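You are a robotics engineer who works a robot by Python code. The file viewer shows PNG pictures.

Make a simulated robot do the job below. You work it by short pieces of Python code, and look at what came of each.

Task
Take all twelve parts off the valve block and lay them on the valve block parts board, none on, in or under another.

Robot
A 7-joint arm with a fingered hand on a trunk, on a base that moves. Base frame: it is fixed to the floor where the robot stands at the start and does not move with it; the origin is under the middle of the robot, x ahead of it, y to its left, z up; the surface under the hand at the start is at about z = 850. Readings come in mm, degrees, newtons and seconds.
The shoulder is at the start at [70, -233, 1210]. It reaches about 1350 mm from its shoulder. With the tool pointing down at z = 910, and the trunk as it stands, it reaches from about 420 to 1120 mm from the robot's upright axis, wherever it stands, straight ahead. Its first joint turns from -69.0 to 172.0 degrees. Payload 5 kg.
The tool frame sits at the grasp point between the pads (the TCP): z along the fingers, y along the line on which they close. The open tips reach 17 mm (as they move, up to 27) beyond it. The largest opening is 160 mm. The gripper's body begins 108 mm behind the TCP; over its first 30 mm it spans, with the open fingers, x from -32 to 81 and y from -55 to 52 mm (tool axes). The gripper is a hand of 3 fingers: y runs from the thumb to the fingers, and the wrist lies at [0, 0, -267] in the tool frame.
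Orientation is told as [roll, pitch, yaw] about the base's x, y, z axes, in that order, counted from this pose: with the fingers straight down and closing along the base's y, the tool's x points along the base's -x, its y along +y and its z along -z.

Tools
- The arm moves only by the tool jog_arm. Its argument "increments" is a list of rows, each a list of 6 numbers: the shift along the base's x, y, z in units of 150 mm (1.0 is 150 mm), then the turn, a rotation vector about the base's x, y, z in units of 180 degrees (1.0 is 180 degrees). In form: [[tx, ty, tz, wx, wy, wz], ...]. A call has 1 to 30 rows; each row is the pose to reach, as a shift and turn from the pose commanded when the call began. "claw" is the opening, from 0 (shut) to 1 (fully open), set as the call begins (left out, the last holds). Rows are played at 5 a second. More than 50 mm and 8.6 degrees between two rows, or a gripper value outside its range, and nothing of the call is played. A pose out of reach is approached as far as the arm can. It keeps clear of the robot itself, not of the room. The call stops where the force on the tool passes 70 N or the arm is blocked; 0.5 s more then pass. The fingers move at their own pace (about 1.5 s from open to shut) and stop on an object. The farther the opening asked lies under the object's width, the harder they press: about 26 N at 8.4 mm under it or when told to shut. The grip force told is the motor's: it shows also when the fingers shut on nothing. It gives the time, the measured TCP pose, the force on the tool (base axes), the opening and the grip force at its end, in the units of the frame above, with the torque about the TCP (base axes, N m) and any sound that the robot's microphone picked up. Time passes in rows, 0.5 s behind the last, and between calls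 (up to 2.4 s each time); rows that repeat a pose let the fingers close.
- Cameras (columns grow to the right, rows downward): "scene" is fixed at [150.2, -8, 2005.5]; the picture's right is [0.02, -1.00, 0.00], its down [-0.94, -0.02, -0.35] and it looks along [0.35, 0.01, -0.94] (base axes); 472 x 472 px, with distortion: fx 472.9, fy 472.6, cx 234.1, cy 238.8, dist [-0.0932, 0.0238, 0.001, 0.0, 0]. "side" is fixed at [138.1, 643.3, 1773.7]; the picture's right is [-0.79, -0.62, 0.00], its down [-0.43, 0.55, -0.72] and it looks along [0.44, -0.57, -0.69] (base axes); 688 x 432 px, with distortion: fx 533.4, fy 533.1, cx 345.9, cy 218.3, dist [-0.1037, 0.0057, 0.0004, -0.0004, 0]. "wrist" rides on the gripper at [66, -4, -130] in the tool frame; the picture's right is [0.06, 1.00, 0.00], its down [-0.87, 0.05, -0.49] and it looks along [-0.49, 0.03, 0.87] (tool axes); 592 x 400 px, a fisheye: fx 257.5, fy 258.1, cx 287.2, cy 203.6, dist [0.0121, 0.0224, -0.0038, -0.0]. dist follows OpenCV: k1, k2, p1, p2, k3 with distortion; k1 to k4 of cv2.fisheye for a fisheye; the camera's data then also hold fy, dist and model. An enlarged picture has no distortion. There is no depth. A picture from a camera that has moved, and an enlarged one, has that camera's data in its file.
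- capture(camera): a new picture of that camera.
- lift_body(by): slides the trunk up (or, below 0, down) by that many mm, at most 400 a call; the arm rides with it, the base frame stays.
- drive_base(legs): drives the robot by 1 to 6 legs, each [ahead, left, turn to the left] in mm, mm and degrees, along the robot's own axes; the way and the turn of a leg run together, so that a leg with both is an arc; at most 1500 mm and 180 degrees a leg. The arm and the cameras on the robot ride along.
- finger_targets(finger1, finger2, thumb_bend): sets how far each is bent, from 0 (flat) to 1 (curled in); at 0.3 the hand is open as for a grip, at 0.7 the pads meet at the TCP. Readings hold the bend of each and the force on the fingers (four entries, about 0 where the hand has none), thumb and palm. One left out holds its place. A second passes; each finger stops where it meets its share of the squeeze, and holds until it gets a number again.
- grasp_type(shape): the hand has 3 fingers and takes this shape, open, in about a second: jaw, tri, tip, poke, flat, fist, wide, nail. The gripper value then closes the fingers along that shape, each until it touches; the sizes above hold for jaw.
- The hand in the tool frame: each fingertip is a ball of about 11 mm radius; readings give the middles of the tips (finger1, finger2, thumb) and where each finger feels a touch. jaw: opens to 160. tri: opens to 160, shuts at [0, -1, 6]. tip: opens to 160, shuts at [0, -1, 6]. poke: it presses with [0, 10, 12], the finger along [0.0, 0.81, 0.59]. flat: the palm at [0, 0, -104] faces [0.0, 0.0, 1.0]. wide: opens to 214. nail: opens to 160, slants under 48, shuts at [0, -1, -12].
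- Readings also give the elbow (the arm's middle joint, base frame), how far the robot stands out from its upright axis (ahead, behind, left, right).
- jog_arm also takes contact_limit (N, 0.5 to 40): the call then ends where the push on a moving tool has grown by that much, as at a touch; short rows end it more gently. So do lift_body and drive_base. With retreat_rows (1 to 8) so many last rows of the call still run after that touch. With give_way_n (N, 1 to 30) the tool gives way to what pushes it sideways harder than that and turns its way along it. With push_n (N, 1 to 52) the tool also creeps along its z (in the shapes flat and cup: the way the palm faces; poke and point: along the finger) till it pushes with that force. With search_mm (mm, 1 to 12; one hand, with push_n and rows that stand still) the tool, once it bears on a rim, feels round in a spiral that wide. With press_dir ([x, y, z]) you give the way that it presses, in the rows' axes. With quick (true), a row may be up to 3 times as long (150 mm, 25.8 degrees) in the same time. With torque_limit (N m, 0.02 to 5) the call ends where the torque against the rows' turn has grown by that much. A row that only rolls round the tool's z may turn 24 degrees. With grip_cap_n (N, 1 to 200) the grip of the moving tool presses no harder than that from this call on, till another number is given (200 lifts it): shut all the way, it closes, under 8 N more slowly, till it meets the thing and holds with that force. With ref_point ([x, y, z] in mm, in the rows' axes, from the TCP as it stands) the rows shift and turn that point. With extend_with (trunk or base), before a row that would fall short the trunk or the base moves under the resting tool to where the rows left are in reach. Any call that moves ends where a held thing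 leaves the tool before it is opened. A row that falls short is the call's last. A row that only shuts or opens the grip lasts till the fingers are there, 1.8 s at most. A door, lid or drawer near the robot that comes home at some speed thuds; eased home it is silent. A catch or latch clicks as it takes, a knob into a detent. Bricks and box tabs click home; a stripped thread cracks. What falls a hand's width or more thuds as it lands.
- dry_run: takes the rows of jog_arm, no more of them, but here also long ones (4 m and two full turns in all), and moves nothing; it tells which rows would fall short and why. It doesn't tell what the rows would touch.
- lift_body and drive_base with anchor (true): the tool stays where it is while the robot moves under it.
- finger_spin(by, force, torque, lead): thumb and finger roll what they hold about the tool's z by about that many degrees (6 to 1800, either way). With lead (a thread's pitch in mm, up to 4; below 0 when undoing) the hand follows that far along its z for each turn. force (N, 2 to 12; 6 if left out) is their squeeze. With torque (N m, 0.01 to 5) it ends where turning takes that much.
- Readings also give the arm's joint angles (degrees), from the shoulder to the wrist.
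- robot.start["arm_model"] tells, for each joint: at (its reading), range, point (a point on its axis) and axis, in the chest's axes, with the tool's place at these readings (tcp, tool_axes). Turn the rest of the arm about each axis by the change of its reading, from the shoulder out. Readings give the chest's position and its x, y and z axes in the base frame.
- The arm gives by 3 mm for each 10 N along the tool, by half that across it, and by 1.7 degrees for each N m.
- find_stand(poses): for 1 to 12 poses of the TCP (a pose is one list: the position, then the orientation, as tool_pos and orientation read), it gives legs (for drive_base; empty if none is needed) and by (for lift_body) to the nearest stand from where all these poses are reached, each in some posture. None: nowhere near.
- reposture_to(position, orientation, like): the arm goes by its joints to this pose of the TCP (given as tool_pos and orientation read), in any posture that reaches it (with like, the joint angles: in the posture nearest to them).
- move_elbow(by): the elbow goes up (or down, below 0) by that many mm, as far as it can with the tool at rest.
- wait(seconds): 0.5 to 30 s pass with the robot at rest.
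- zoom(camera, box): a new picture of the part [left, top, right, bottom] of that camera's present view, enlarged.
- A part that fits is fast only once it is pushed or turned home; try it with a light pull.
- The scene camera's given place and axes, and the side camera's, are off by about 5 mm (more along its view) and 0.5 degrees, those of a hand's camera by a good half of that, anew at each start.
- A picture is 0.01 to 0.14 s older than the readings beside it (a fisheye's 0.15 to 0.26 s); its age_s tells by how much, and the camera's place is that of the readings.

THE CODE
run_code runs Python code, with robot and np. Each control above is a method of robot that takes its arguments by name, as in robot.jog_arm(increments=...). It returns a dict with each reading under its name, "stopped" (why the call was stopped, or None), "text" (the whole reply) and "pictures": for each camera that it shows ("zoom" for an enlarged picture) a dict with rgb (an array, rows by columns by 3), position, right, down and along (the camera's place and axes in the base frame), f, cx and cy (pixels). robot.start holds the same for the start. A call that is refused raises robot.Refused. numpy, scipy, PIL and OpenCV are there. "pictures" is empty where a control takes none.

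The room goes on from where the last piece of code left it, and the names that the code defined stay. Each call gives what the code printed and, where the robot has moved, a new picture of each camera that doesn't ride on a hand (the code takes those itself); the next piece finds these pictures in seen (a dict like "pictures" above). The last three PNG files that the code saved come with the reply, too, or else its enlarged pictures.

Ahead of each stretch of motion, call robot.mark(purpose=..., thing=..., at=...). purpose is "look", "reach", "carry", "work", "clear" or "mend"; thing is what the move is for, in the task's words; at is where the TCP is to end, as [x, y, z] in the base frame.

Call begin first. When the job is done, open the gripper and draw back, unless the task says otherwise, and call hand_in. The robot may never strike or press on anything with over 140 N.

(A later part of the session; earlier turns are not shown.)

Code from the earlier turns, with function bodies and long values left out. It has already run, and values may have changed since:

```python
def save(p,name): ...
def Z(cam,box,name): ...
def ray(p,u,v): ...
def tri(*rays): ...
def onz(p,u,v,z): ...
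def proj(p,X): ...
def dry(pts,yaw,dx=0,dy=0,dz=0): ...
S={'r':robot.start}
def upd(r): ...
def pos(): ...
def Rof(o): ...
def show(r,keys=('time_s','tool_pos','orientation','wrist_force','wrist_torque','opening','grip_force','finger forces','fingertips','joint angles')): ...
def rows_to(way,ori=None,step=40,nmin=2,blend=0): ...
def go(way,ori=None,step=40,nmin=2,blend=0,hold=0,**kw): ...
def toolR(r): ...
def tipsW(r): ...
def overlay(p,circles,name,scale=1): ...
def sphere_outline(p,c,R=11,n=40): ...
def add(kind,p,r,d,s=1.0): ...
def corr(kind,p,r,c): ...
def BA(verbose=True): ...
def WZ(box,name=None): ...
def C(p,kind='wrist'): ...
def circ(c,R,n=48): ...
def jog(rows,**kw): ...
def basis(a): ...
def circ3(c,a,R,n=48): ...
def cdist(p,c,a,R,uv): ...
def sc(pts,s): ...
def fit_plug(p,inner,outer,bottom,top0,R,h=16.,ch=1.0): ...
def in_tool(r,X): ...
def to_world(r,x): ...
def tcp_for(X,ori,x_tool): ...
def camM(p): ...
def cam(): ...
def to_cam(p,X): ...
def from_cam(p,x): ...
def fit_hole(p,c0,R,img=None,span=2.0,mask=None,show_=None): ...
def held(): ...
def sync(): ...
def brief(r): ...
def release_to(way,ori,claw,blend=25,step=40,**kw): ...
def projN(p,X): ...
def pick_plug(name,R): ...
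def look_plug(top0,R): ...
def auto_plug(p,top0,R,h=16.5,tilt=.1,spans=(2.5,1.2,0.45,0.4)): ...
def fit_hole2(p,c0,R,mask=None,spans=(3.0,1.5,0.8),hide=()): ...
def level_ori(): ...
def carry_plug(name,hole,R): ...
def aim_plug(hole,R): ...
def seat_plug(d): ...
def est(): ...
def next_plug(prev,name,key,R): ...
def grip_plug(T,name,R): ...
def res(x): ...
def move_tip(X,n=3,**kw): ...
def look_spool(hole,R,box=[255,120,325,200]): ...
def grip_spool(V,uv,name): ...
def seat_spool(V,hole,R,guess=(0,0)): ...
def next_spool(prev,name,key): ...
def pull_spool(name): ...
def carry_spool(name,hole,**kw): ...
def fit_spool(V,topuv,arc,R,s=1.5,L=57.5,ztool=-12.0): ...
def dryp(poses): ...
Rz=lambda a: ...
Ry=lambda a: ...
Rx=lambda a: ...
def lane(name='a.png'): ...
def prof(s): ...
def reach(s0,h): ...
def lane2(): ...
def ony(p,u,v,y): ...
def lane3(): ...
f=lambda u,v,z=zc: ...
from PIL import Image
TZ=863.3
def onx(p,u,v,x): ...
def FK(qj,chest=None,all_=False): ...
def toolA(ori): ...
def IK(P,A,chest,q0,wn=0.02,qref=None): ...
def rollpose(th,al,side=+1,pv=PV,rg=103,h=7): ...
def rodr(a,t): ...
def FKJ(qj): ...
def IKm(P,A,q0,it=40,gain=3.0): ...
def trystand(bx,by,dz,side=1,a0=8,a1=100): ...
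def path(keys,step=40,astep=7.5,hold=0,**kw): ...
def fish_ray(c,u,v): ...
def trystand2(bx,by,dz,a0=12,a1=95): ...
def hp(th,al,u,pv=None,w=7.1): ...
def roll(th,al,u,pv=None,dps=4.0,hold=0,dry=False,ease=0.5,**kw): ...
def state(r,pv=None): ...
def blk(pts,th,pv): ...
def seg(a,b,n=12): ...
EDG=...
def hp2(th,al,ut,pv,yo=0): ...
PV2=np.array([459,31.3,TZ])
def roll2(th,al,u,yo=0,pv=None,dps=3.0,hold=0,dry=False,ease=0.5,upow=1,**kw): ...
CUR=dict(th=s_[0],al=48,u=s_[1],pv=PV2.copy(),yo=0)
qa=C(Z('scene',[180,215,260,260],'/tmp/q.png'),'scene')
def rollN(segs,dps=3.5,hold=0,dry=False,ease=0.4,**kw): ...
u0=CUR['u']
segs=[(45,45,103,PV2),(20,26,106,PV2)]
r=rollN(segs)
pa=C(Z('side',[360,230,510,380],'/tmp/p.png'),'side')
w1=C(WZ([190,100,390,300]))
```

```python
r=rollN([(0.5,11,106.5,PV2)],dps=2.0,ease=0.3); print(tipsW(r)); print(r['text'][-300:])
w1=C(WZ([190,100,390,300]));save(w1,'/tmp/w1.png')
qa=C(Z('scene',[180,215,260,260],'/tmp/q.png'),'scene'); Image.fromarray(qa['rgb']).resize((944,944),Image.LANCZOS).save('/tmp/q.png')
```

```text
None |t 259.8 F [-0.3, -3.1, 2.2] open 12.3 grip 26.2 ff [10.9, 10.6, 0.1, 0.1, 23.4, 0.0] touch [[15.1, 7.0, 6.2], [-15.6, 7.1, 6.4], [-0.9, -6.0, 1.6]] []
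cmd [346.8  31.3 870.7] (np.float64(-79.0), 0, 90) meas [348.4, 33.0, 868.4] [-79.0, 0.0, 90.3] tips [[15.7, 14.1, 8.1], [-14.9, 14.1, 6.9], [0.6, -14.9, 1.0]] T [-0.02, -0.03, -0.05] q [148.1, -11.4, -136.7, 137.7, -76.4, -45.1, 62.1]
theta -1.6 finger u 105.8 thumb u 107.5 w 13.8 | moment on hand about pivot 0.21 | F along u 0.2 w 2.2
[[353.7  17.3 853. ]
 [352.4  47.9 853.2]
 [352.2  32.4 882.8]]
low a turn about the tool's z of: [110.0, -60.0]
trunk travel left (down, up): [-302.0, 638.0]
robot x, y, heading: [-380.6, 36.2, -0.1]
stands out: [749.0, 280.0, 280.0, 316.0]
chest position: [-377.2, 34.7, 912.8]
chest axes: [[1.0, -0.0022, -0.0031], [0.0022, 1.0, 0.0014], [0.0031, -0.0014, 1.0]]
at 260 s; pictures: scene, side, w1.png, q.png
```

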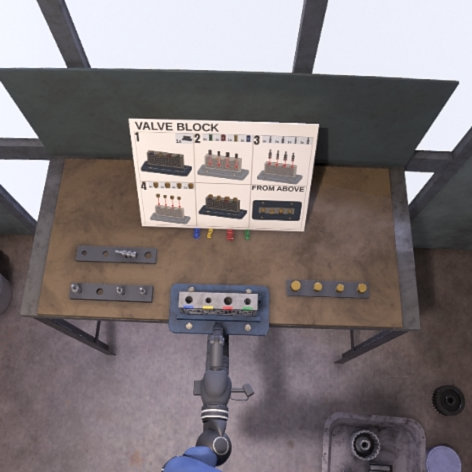

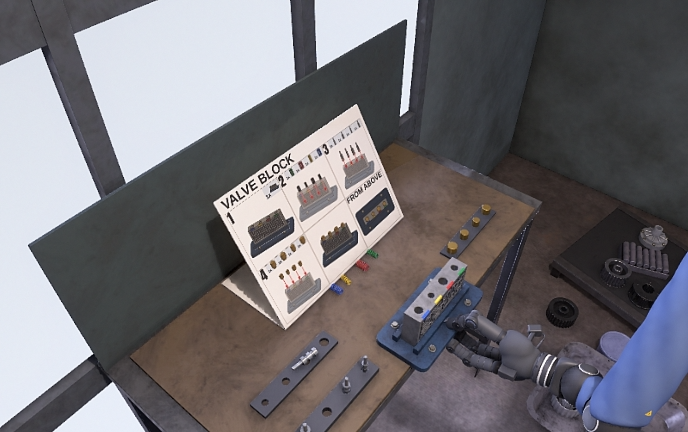

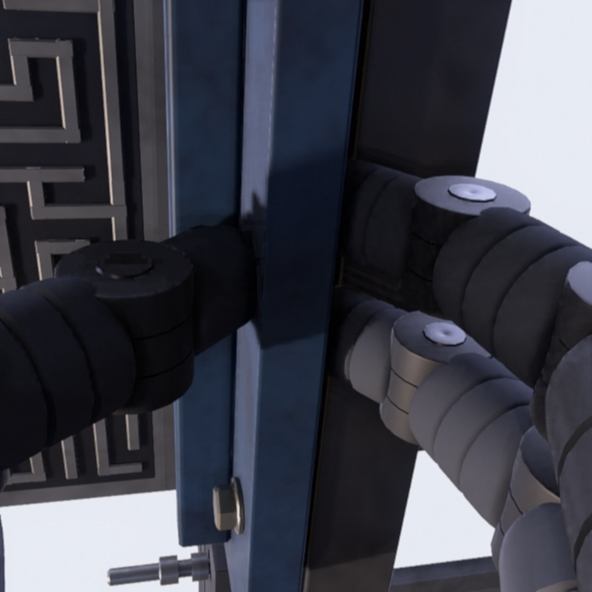

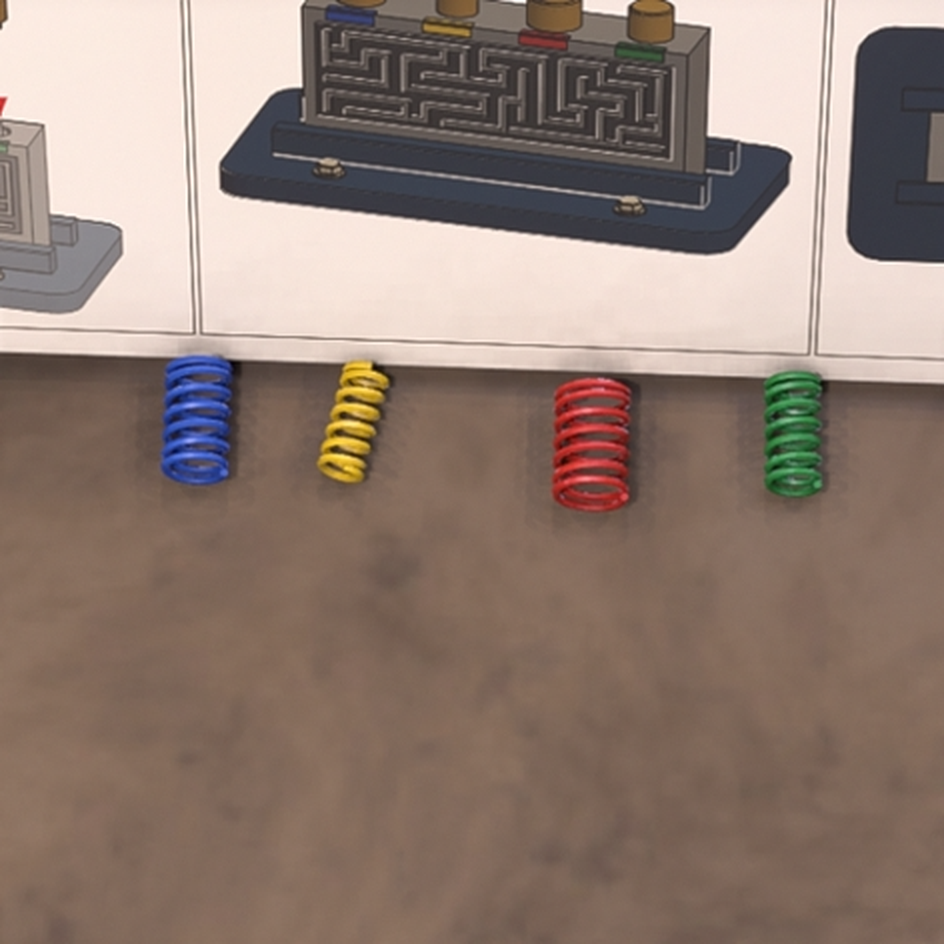

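```python
q3=qa; p3=C(Z('side',[322,240,386,296],'/tmp/p.png'),'side')
SP={}
for n,a,b,rr in (('blue',(199,366),(195,468),7.2),('yellow',(367,371),(341,467),5.2),('red',(594,391),(591,494),8.2),('green',(793,381),(793,483),6.2)):
    A_,B_=onz(q3,a[0]/2,a[1]/2,TZ+rr),onz(q3,b[0]/2,b[1]/2,TZ+rr); SP[n]=(A_,B_,rr); print(n,A_,B_,np.linalg.norm(A_-B_))
qs=C(Z('scene',[110,100,170,160],'/tmp/q.png'),'scene'); ps=C(Z('side',[190,180,250,230],'/tmp/p.png'),'side')
robot.mark(purpose='clear',thing='valve block',at=[325,31,1010])
r=jog([(-1,0,0),(-2,0,0.5)],claw=0.225); brief(r)
keys=[((310,32,877),(-78,0,90)),((297,32,915),(-60,0,88)),((305,32,965),(-35,0,70)),((325,32,1010),(0,0,0))]
print(path(keys,dry=True))
```

```text
blue [607.2  97.6 870.5] [583.3  97.1 870.5] 23.903661700805312
yellow [607.9  60.9 868.5] [585.2  65.6 868.5] 23.148198872200837
red [603.5  11.  871.5] [579.4  10.9 871.5] 24.046240576081857
green [608.  -32.4 869.5] [584.1 -32.9 869.5] 23.8862238108455
None |t 260.7 F [-3.4, 0.2, -1.4] open 32.5 grip 0.1 ff [0.1, 0.0, 0.1, 0.1, 2.9, 0.0] touch [None, None, [-3.4, -28.1, 15.8]] []
(20, 'every row is in reach\nfingertips at the last pose, as now bent (base frame): [[311.0, 57.0, 1003.0], [341.0, 57.0, 1004.0], [326.0, 0.0, 1007.0]]')
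at 261 s; pictures: scene, side, q.png, p.png
```

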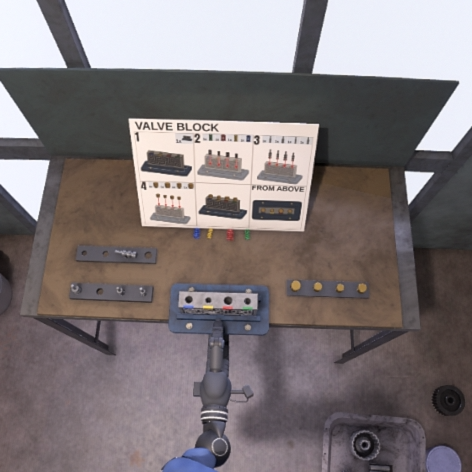

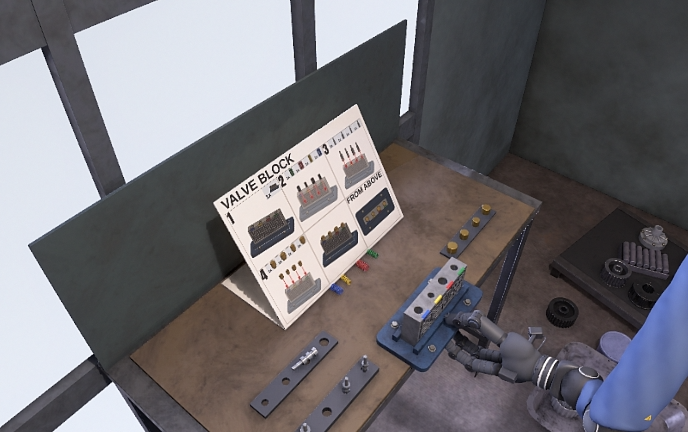

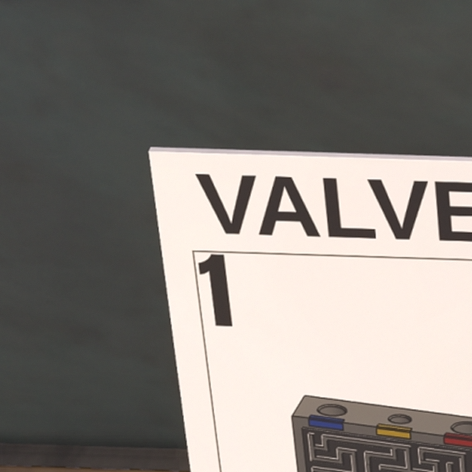

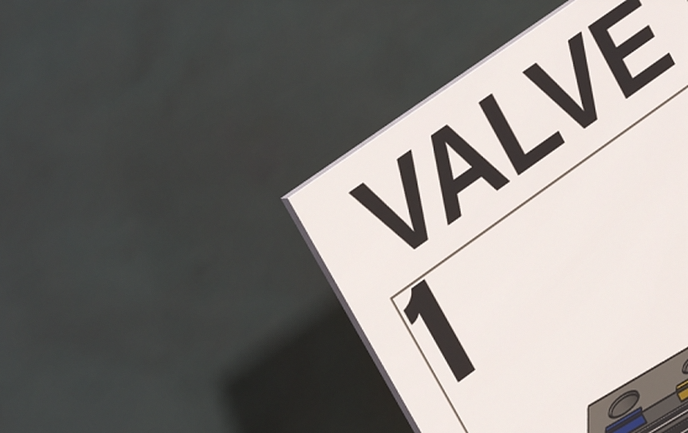

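```python
X,e=tri(ray(qs,148,151),ray(ps,288,199)); print('sign top',X,e,np.degrees(np.arctan2(X[0]-616,X[2]-TZ)))
r=path(keys); brief(r); print(r['tool_pos'],r['orientation'],r['joint angles'])
if r['stopped'] is None:
    robot.mark(purpose='reach',thing='springs',at=[590,32,1010])
    r=upd(robot.lift_body(by=300,anchor=True)); brief(r); print(r['tool_pos'],r['orientation'],r['joint angles'])
```

```text
sign top [ 760.   240.  1128.8] [np.float64(0.10192732238606625), np.float64(0.10192732238585135)] 28.477847761071686
None |t 265.6 F [0.5, 0.0, 0.3] open 37.6 grip 0.0 ff [0.0, 0.1, 0.0, 0.0, 0.0, 0.0] touch None []
[326.2, 28.9, 1008.7] [0.1, 0.4, -0.4] [148.8, 12.0, -124.0, 92.5, -71.4, 56.1, 72.3]
None |t 270.6 F [0.2, -0.4, 0.5] open 37.6 grip 0.0 ff [0.0, 0.0, 0.1, 0.1, 0.1, 0.0] touch None []
[325.7, 28.9, 1008.2] [0.1, 0.1, -0.3] [129.3, 16.2, -123.9, 108.6, -58.0, 28.9, 89.4]
at 271 s; pictures: scene, side
```

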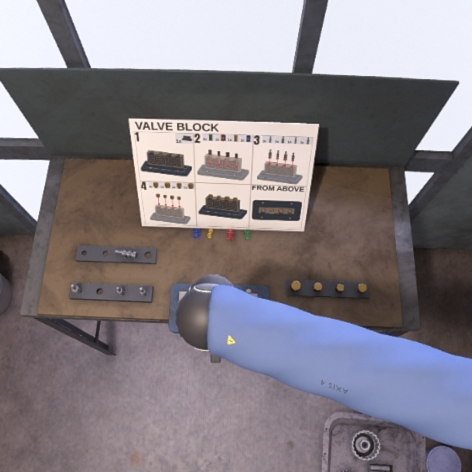

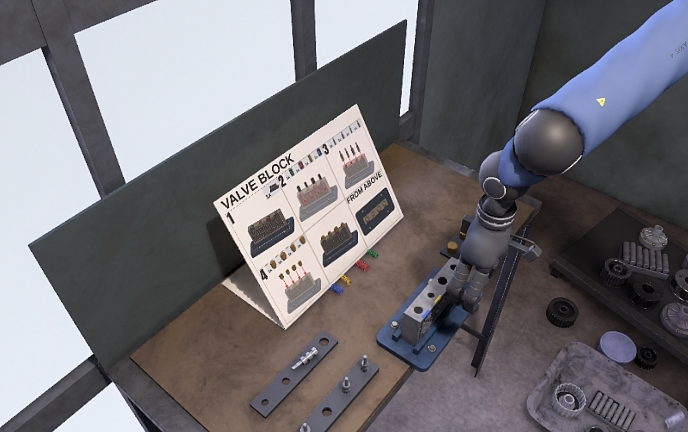

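```python
sh=np.array([-260,0,0])
L=[((595,-33,882),0),((595,98,882),0),((520,60,862),0),((534,216,900),90),((534,381,872),90),((433,326,877),90),((398,31,1000),90),((398,31,913),90),((495,31,913),90)]
t=dryp([(np.array(P)+sh,Rof((0,0,y))) for P,y in L]); print(t)
if t.startswith('every'):
    r=upd(robot.drive_base(legs=[[260,0,0]])); brief(r); print(r['tool_pos'],r['orientation'],r['joint angles'],r['robot x, y, heading'])
    w1=C(WZ([170,40,410,280]));save(w1,'/tmp/w1.png')
```

```text
every row is in reach
fingertips at the last pose, as now bent (base frame): [[206.0, 17.0, 908.0], [206.0, 47.0, 909.0], [265.0, 32.0, 911.0]]
None |t 273.3 F [-0.1, 0.2, 0.2] open 37.6 grip 0.1 ff [0.0, 0.1, 0.0, 0.1, 0.0, 0.0] touch None []
[590.3, 30.0, 1009.6] [0.1, 0.2, -0.2] [129.3, 16.2, -123.9, 108.5, -58.0, 29.0, 89.4] [-118.1, 35.0, 0.1]
at 273 s; pictures: scene, side, w1.png
```

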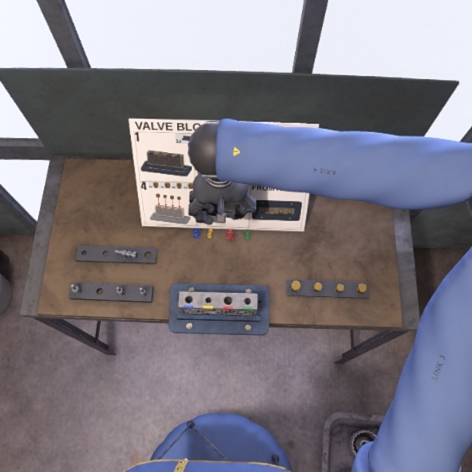

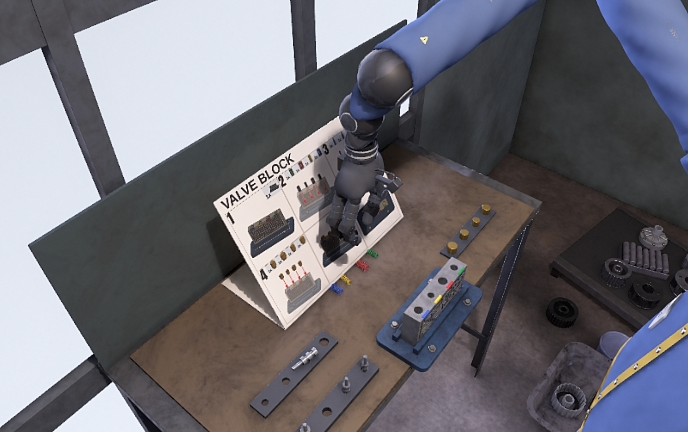

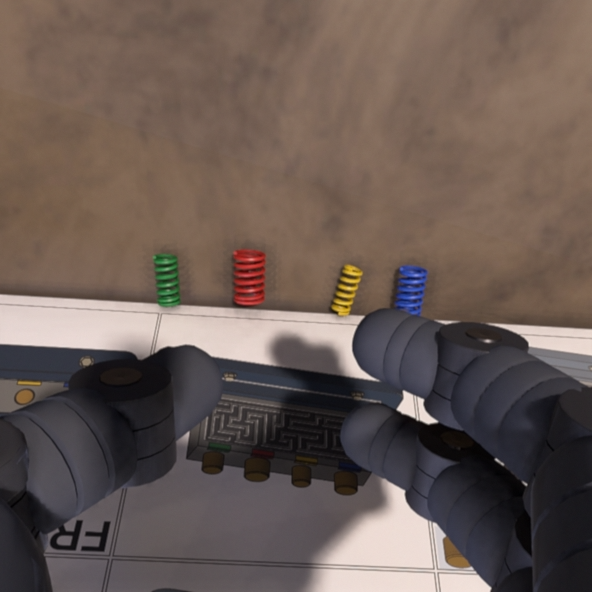

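```python
w2=C(WZ([222,100,352,230])); Image.fromarray(w2['rgb']).resize((1184,1184),Image.LANCZOS).save('/tmp/w2.png'); print(est(),w2['position'])
```

```text
(array([ 590.3,   30. , 1009.6]), array([ 589.8,   30.2, 1009.9])) [ 522.4   25.9 1140.5]
at 273 s; pictures: w2.png
```

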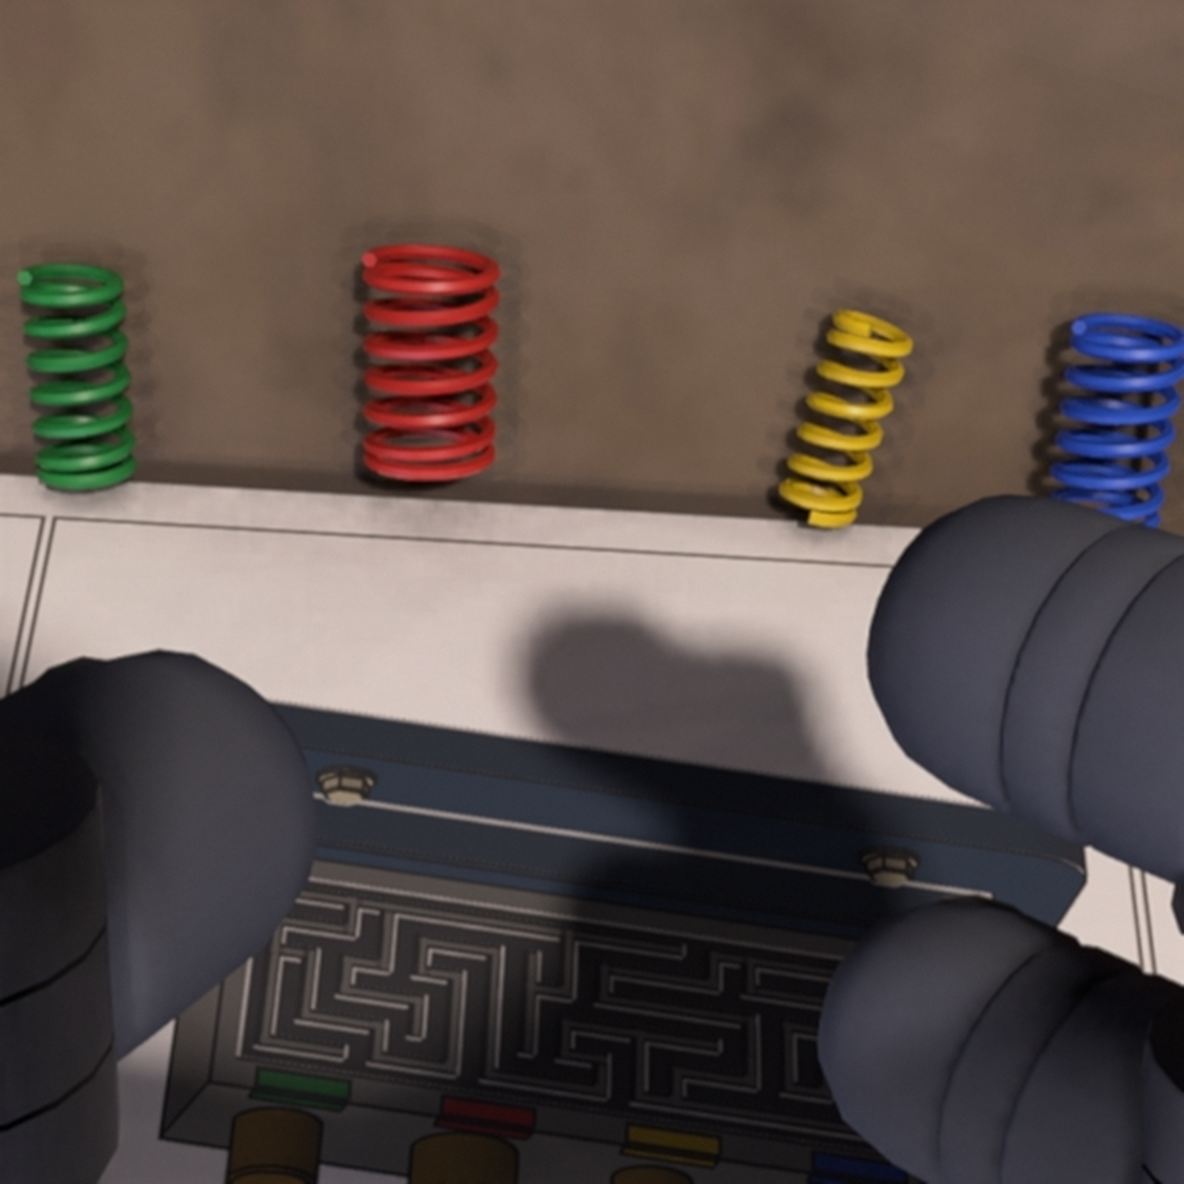

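```python
for n,a,b,rr in (('blue',(1130,330),(1105,522),7.2),('yellow',(872,325),(820,508),5.2),('red',(432,262),(429,459),8.2),('green',(72,279),(86,472),6.2)):
    A_,B_=onz(w2,a[0]/2,a[1]/2,TZ+rr),onz(w2,b[0]/2,b[1]/2,TZ+rr); print(n,A_,B_,np.linalg.norm(A_-B_))
print('sign',[onz(w2,u/2,v/2,TZ) for u,v in ((0,475),(890,526))],[onz(w2,u/2,v/2,TZ+1.5) for u,v in ((0,475),(890,526))])
print('widths',[np.linalg.norm(onz(w2,a/2,v/2,TZ+7)-onz(w2,b/2,v/2,TZ+7)) for a,b,v in ((27,130,375),(363,498,360),(806,894,402),(1061,1179,402))])
# finger joints in tool frame
def onplane_tool(p,u,v,xt):
    o,d=ray(p,u,v); A=toolA(S['r']['orientation']); o=A.T@(o-pos()); d=A.T@d; return o+d*(xt-o[0])/d[0]
print(S['r']['fingertips'])
print('f1 dist joint',[onplane_tool(w1,481,337,x) for x in (26,27,28)],'thumb',[onplane_tool(w1,120,377,x) for x in (11,12,13)],'f2',[onplane_tool(w1,454,440,x) for x in (-4,-3,-2)])
print('disc width',onplane_tool(w1,436,331,26),onplane_tool(w1,528,346,26),onplane_tool(w1,69,381,11.5),onplane_tool(w1,171,375,11.5))
```

```text
blue [583.1  96.8 870.5] [607.5  97.9 870.5] 24.368403475210584
yellow [584.7  65.4 868.5] [608.2  61.4 868.5] 23.85305496990278
red [579.5  11.1 871.5] [603.6  11.2 871.5] 24.17032867410952
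green [584.3 -32.6 869.5] [608.3 -32.3 869.5] 23.983513840591446
sign [array([611.2, -44.8, 863.3]), array([611.8,  71.6, 863.3])] [array([610.8, -44.4, 864.8]), array([611.3,  71.4, 864.8])]
widths [np.float64(12.73647190667128), np.float64(16.669039322600277), np.float64(10.993717758583573), np.float64(14.763207400228145)]
[[15.1, 28.2, 6.1], [-14.6, 28.9, 6.4], [0.0, -29.9, 3.9]]
f1 dist joint [array([ 26. ,  45.9, -12.8]), array([ 27. ,  44.7, -15.6]), array([ 28. ,  43.5, -18.4])] thumb [array([ 11. , -42.4, -14.8]), array([ 12. , -41.8, -16.8]), array([ 13. , -41.1, -18.8])] f2 [array([ -4. ,  46. , -12.6]), array([ -3. ,  45.3, -14.2]), array([ -2. ,  44.6, -15.8])]
disc width [ 26.   35.4 -10.3] [ 26.   55.7 -17.2] [ 11.5 -53.3 -19.4] [ 11.5 -30.1 -13.1]
at 273 s; pictures: none, as the robot has not moved
```

```python
SPR=dict(blue=(np.array([595.3,97.3]),2.5,7.2),yellow=(np.array([596.4,63.4]),-10,5.2),red=(np.array([591.5,11.1]),0.2,8.2),green=(np.array([596.3,-32.5]),0.7,6.2))
def tcp_at(X,ori,xt): return np.array(X,float)-toolA(ori)@np.array(xt,float)
oriR=(3.5,0,24); XT=np.array([-7.3,-0.5,5.1])
Pg=tcp_at([594,11.1,TZ+12.3],oriR,XT); print(Pg)
robot.mark(purpose='reach',thing='red spring',at=[float(v) for v in Pg])
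r=go([Pg+[0,0,50],Pg+[0,0,22]],ori=oriR,blend=15,hold=1,claw=0.135); brief(r); print(r['tool_pos'],r['orientation'],r['fingertips']); print(est()); print(tipsW(r))
w2=C(WZ([200,110,400,310])); Image.fromarray(w2['rgb']).resize((1184,1184),Image.LANCZOS).save('/tmp/w2.png')
p3=C(Z('side',[322,230,402,300],'/tmp/p.png'),'side')
```

```text
[587.3   8.3 880.7]
None |t 275.3 F [0.4, -0.1, 0.0] open 22.2 grip 0.1 ff [0.0, 0.1, 0.1, 0.0, 0.0, 0.0] touch None []
[587.0, 5.4, 903.6] [3.7, -0.3, 24.0] [[14.8, 20.6, 5.7], [-14.8, 21.3, 5.4], [-0.3, -22.8, 3.6]]
(array([587. ,   5.4, 903.6]), array([584.8,   7. , 904.5]))
[[565.   18.5 899.2]
 [591.8  31.2 899.7]
 [596.5 -15.  898.5]]
at 275 s; pictures: scene, side, w2.png, p.png
```

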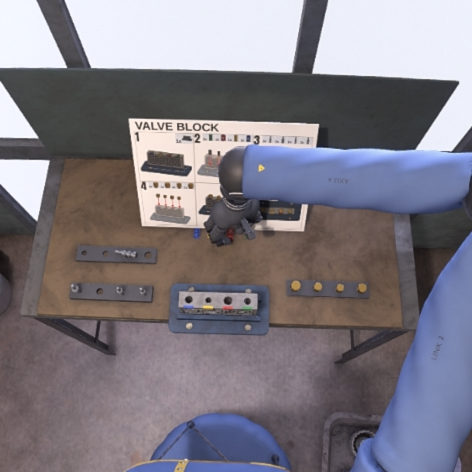

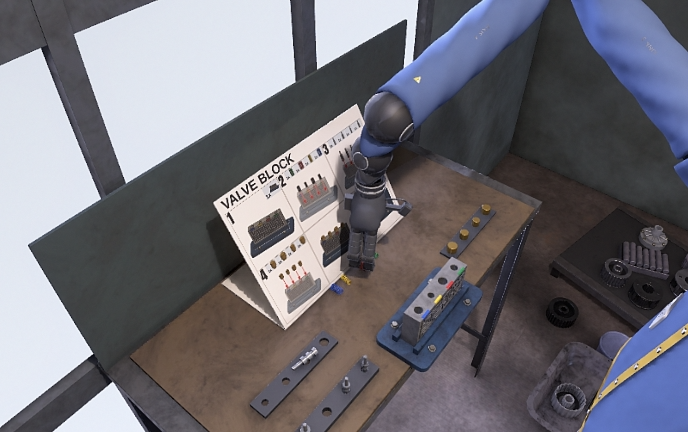

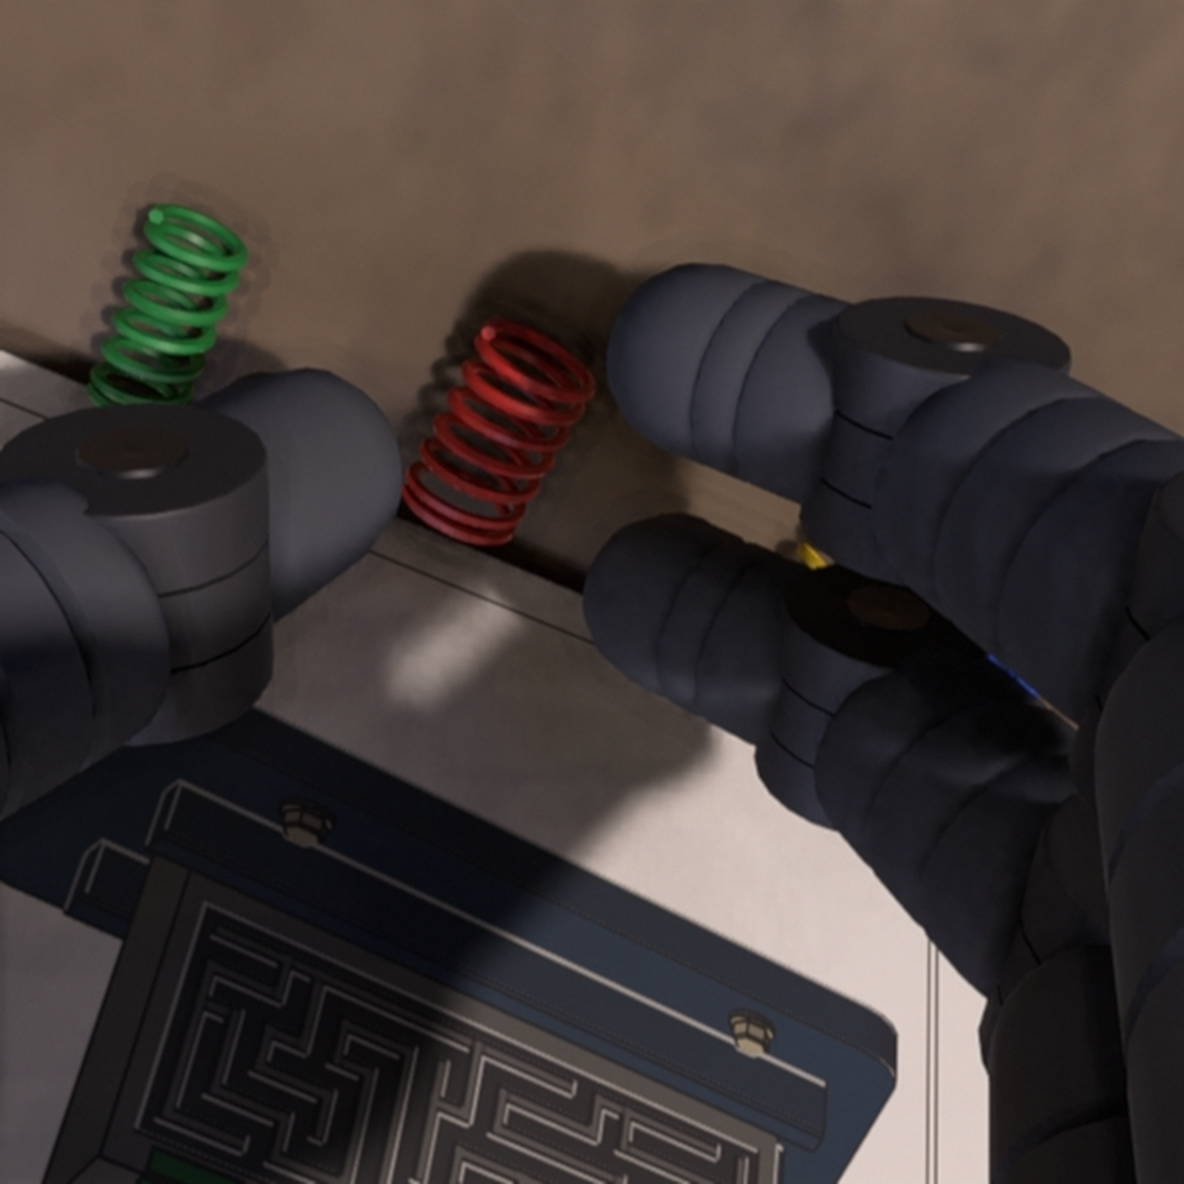

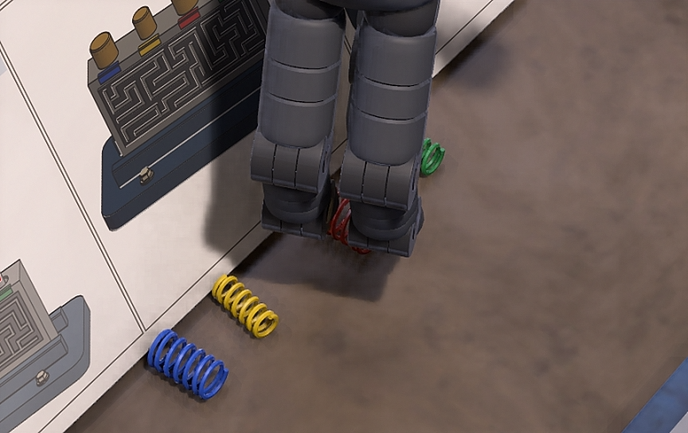

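```python
def rel(p,a,b,rr,sc=2):
    A_,B_=onz(p,a[0]/sc,a[1]/sc,TZ+rr),onz(p,b[0]/sc,b[1]/sc,TZ+rr); d=B_-A_
    print('ends',A_,B_,'len %.1f ang %.1f'%(np.linalg.norm(d),np.degrees(np.arctan2(d[1],d[0])))); return (A_+B_)/2
c_=rel(w2,(535,365),(460,505),8.2); tp=tipsW(S['r']); mid=(tp[1]+tp[2])/2; print(c_,mid,tp)
d=np.array([c_[0]+2.5-mid[0],c_[1]-mid[1],TZ+12.0-mid[2]]); print(d)
if np.abs(d[:2]).max()<6:
    r=jog([(d[0]*0.7,d[1]*0.7,-4),(d[0],d[1],-9),(d[0],d[1],-14),(d[0],d[1],d[2]+4),(d[0],d[1],d[2]+1.5),(d[0],d[1],d[2])],contact_limit=2.5); brief(r); print(est(),tipsW(S['r']))
w2=C(WZ([200,110,400,310])); Image.fromarray(w2['rgb']).resize((1184,1184),Image.LANCZOS).save('/tmp/w2.png')
```

```text
ends [580.   11.1 871.5] [602.3  11.4 871.5] len 22.4 ang 0.8
[591.2  11.3 871.5] [591.9   9.6 900. ] [[562.8  20.1 900.1]
 [589.6  32.7 900.6]
 [594.3 -13.5 899.5]]
[  1.7   1.6 -24.7]
stopped in row 6: the force on the tool changed by as much as was asked; the commanded pose now lies on the row's line, as far along as the tool got |t 277.1 F [-0.6, 0.5, 2.0] open 21.7 grip 0.1 ff [0.1, 0.0, 0.0, 0.1, 2.3, 0.0] touch [None, None, [3.3, -25.1, 19.8]] []
(array([589.9,   9.9, 881.8]), array([588.9,   9.8, 882.9])) [[566.9  22.9 878.4]
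 [593.7  35.6 878.8]
 [598.  -10.9 877.2]]
at 277 s; pictures: scene, side, w2.png
```

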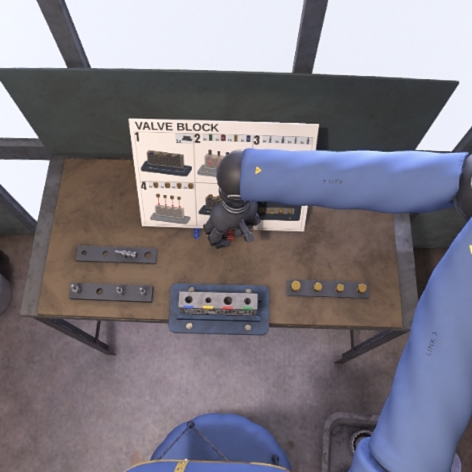

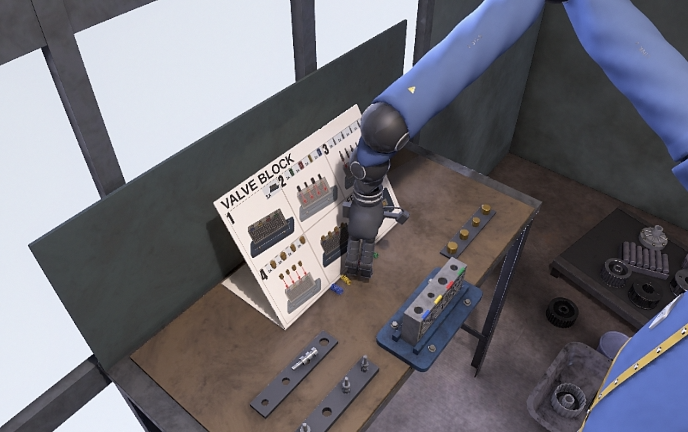

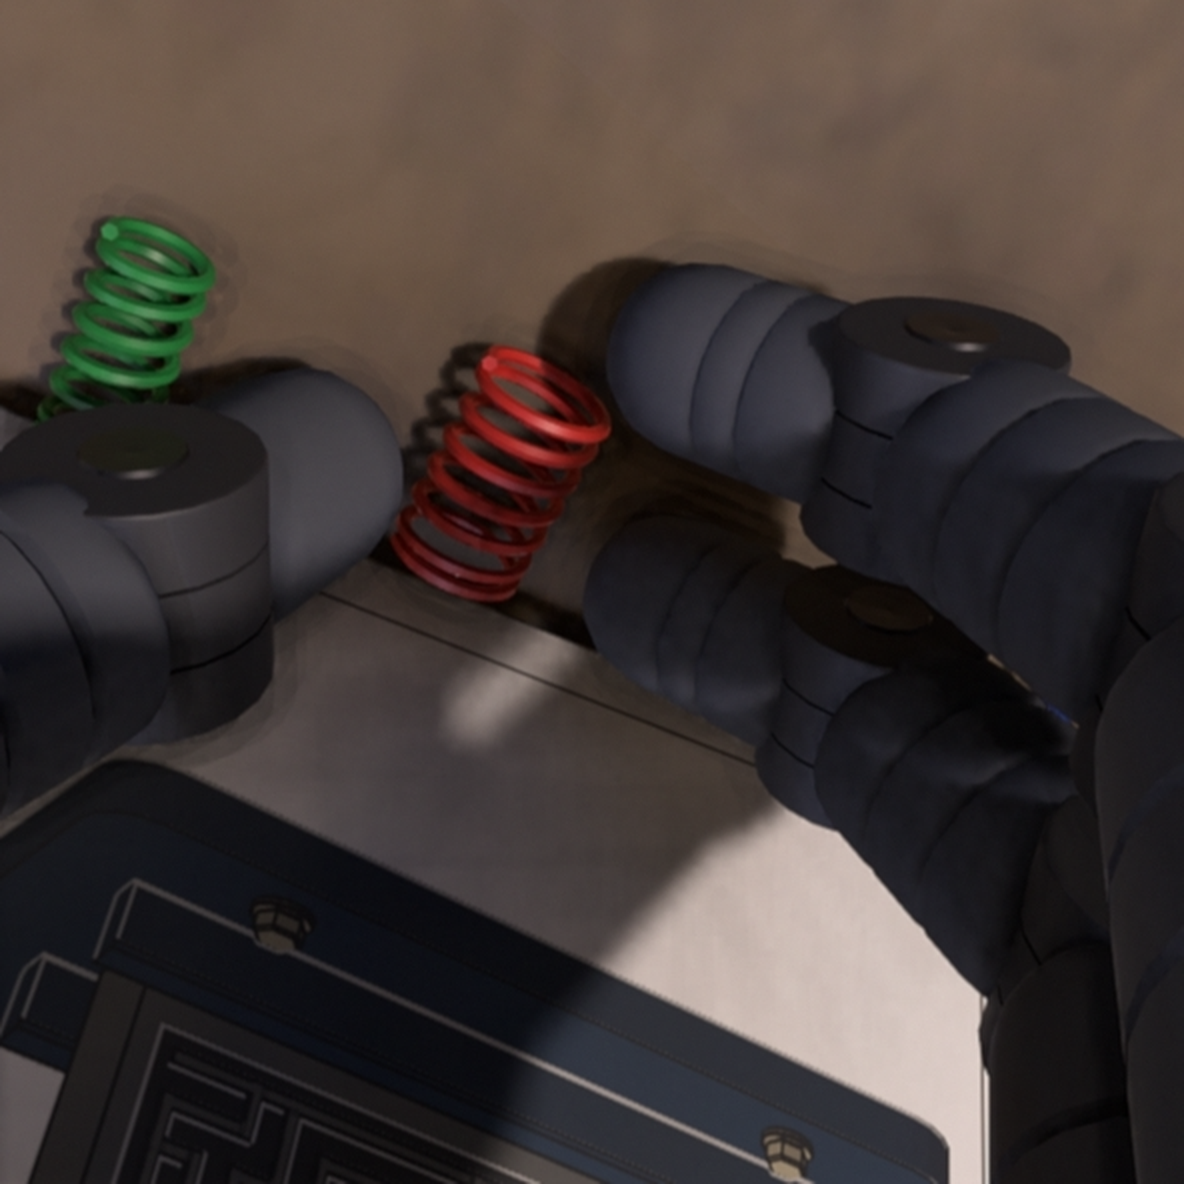

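```python
r=jog([(0,0,0.3)]*4,claw=0.0,grip_cap_n=3); brief(r); print(r['fingertips'],est())
w2=C(WZ([200,110,400,310])); save(w2,'/tmp/w2.png')
```

```text
None |t 278.8 F [0.0, -0.7, 2.6] open 3.3 grip 2.9 ff [0.7, 2.4, 0.0, 0.0, 3.1, 0.0] touch [[6.4, 6.1, 5.6], [-11.6, 7.9, 10.3], [-4.2, -4.8, 10.5]] []
[[14.9, 11.5, 6.2], [-14.9, 15.4, 5.4], [0.1, -13.0, 4.2]] (array([589. ,   9.9, 883.2]), array([587.2,   9.2, 883.4]))
at 279 s; pictures: scene, side, w2.png
```

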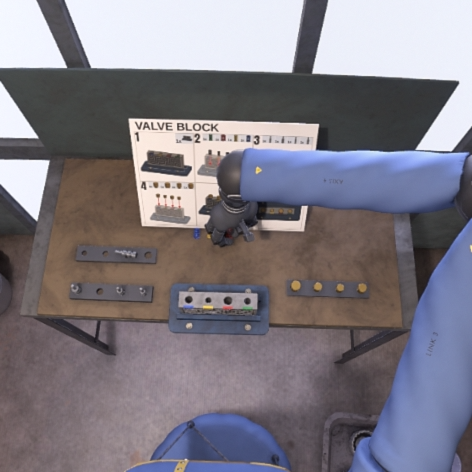

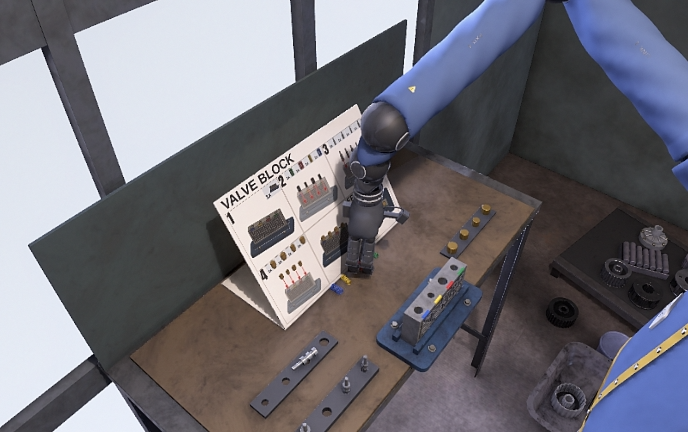

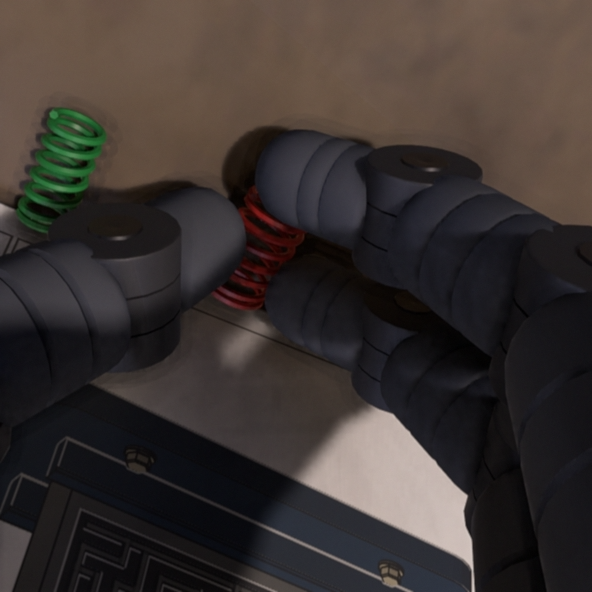

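```python
robot.mark(purpose='carry',thing='red spring (away from the sign)',at=[523,9.5,883])
r=jog([(-2,0,0),(-8,0,0),(-17,0,0),(-28,0,0),(-39,0,0),(-50,0,0),(-58,0,0),(-63,0,0),(-65,0,0)]); brief(r); print(r['fingertips'],est())
w2=C(WZ([200,110,400,310])); save(w2,'/tmp/w2.png')
```

```text
None |t 280.8 F [0.9, 0.3, 3.6] open 2.8 grip 3.0 ff [0.1, 2.9, 0.1, 0.1, 3.2, 0.1] touch [None, [-11.4, 6.9, 10.9], [-3.5, -6.0, 9.6]] []
[[14.2, 9.4, 5.7], [-14.7, 14.1, 6.1], [0.1, -13.0, 4.2]] (array([523.5,  10.6, 881.8]), array([523.3,   9.3, 883.6]))
at 281 s; pictures: scene, side, w2.png
```

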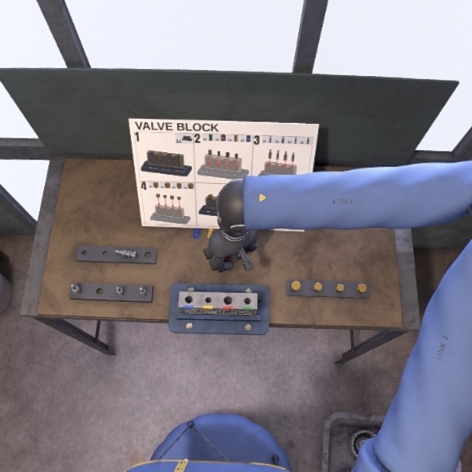

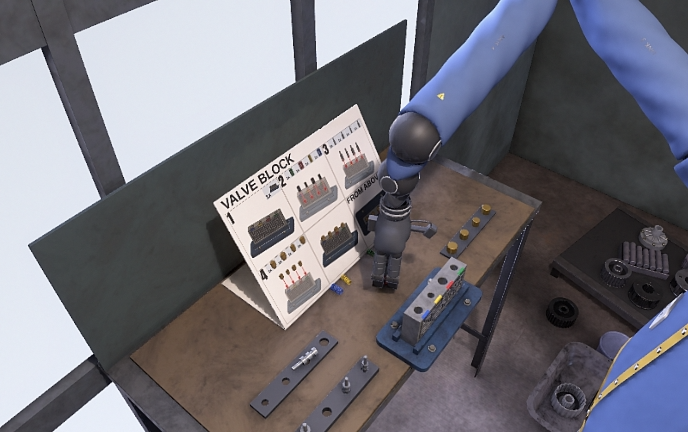

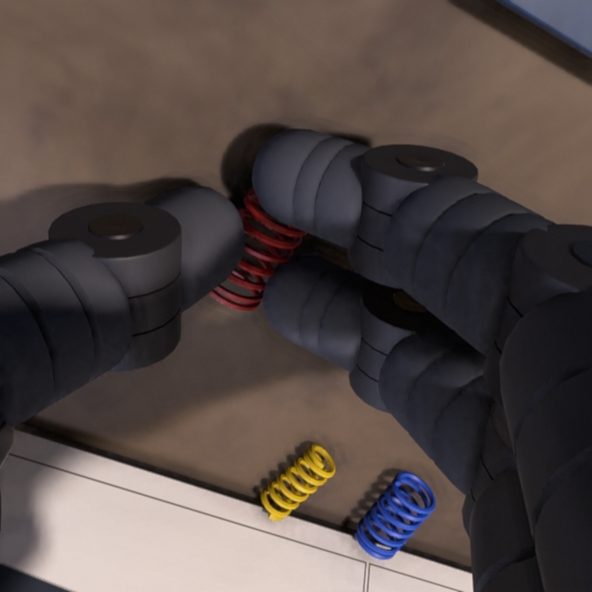

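```python
robot.mark(purpose='clear',thing='red spring',at=[524,10,908])
r=jog([(0,0,0.3)],claw=0.11); brief(r); sync()
oriB=(2.5,0,25)
Pg=tcp_at([598,99,TZ+13.5],oriB,XT); print(Pg)
robot.mark(purpose='reach',thing='blue spring',at=[float(v) for v in Pg])
r=go([pos()+[0,0,28],Pg+[-8,-8,30],Pg+[0,0,22]],ori=oriB,blend=10,hold=1); brief(r); print(r['tool_pos'],r['orientation'],r['fingertips']); print(est()); print(tipsW(S['r']))
w2=C(WZ([200,110,400,310])); Image.fromarray(w2['rgb']).resize((1184,1184),Image.LANCZOS).save('/tmp/w2.png')
qa=C(Z('scene',[180,215,260,285],'/tmp/q.png'),'scene')
```

```text
None |t 282.9 F [0.0, -0.3, 0.4] open 17.7 grip 0.0 ff [0.0, 0.1, 0.0, 0.1, 0.4, 0.1] touch [None, None, [6.8, -23.3, 18.5]] []
[591.3  96.2 881.9]
None |t 284.5 F [-1.3, -0.2, -0.3] open 17.7 grip 0.1 ff [0.1, 0.0, 0.1, 0.0, 0.0, 0.0] touch None []
[593.1, 94.4, 902.4] [2.3, 0.0, 25.0] [[15.2, 19.1, 6.3], [-15.2, 18.8, 5.9], [0.2, -21.5, 4.7]]
(array([593.1,  94.4, 902.4]), array([591.7,  94. , 905.2]))
[[569.7 105.1 899.7]
 [597.4 117.7 900. ]
 [600.5  74.6 899.6]]
at 285 s; pictures: scene, side, w2.png, q.png
```

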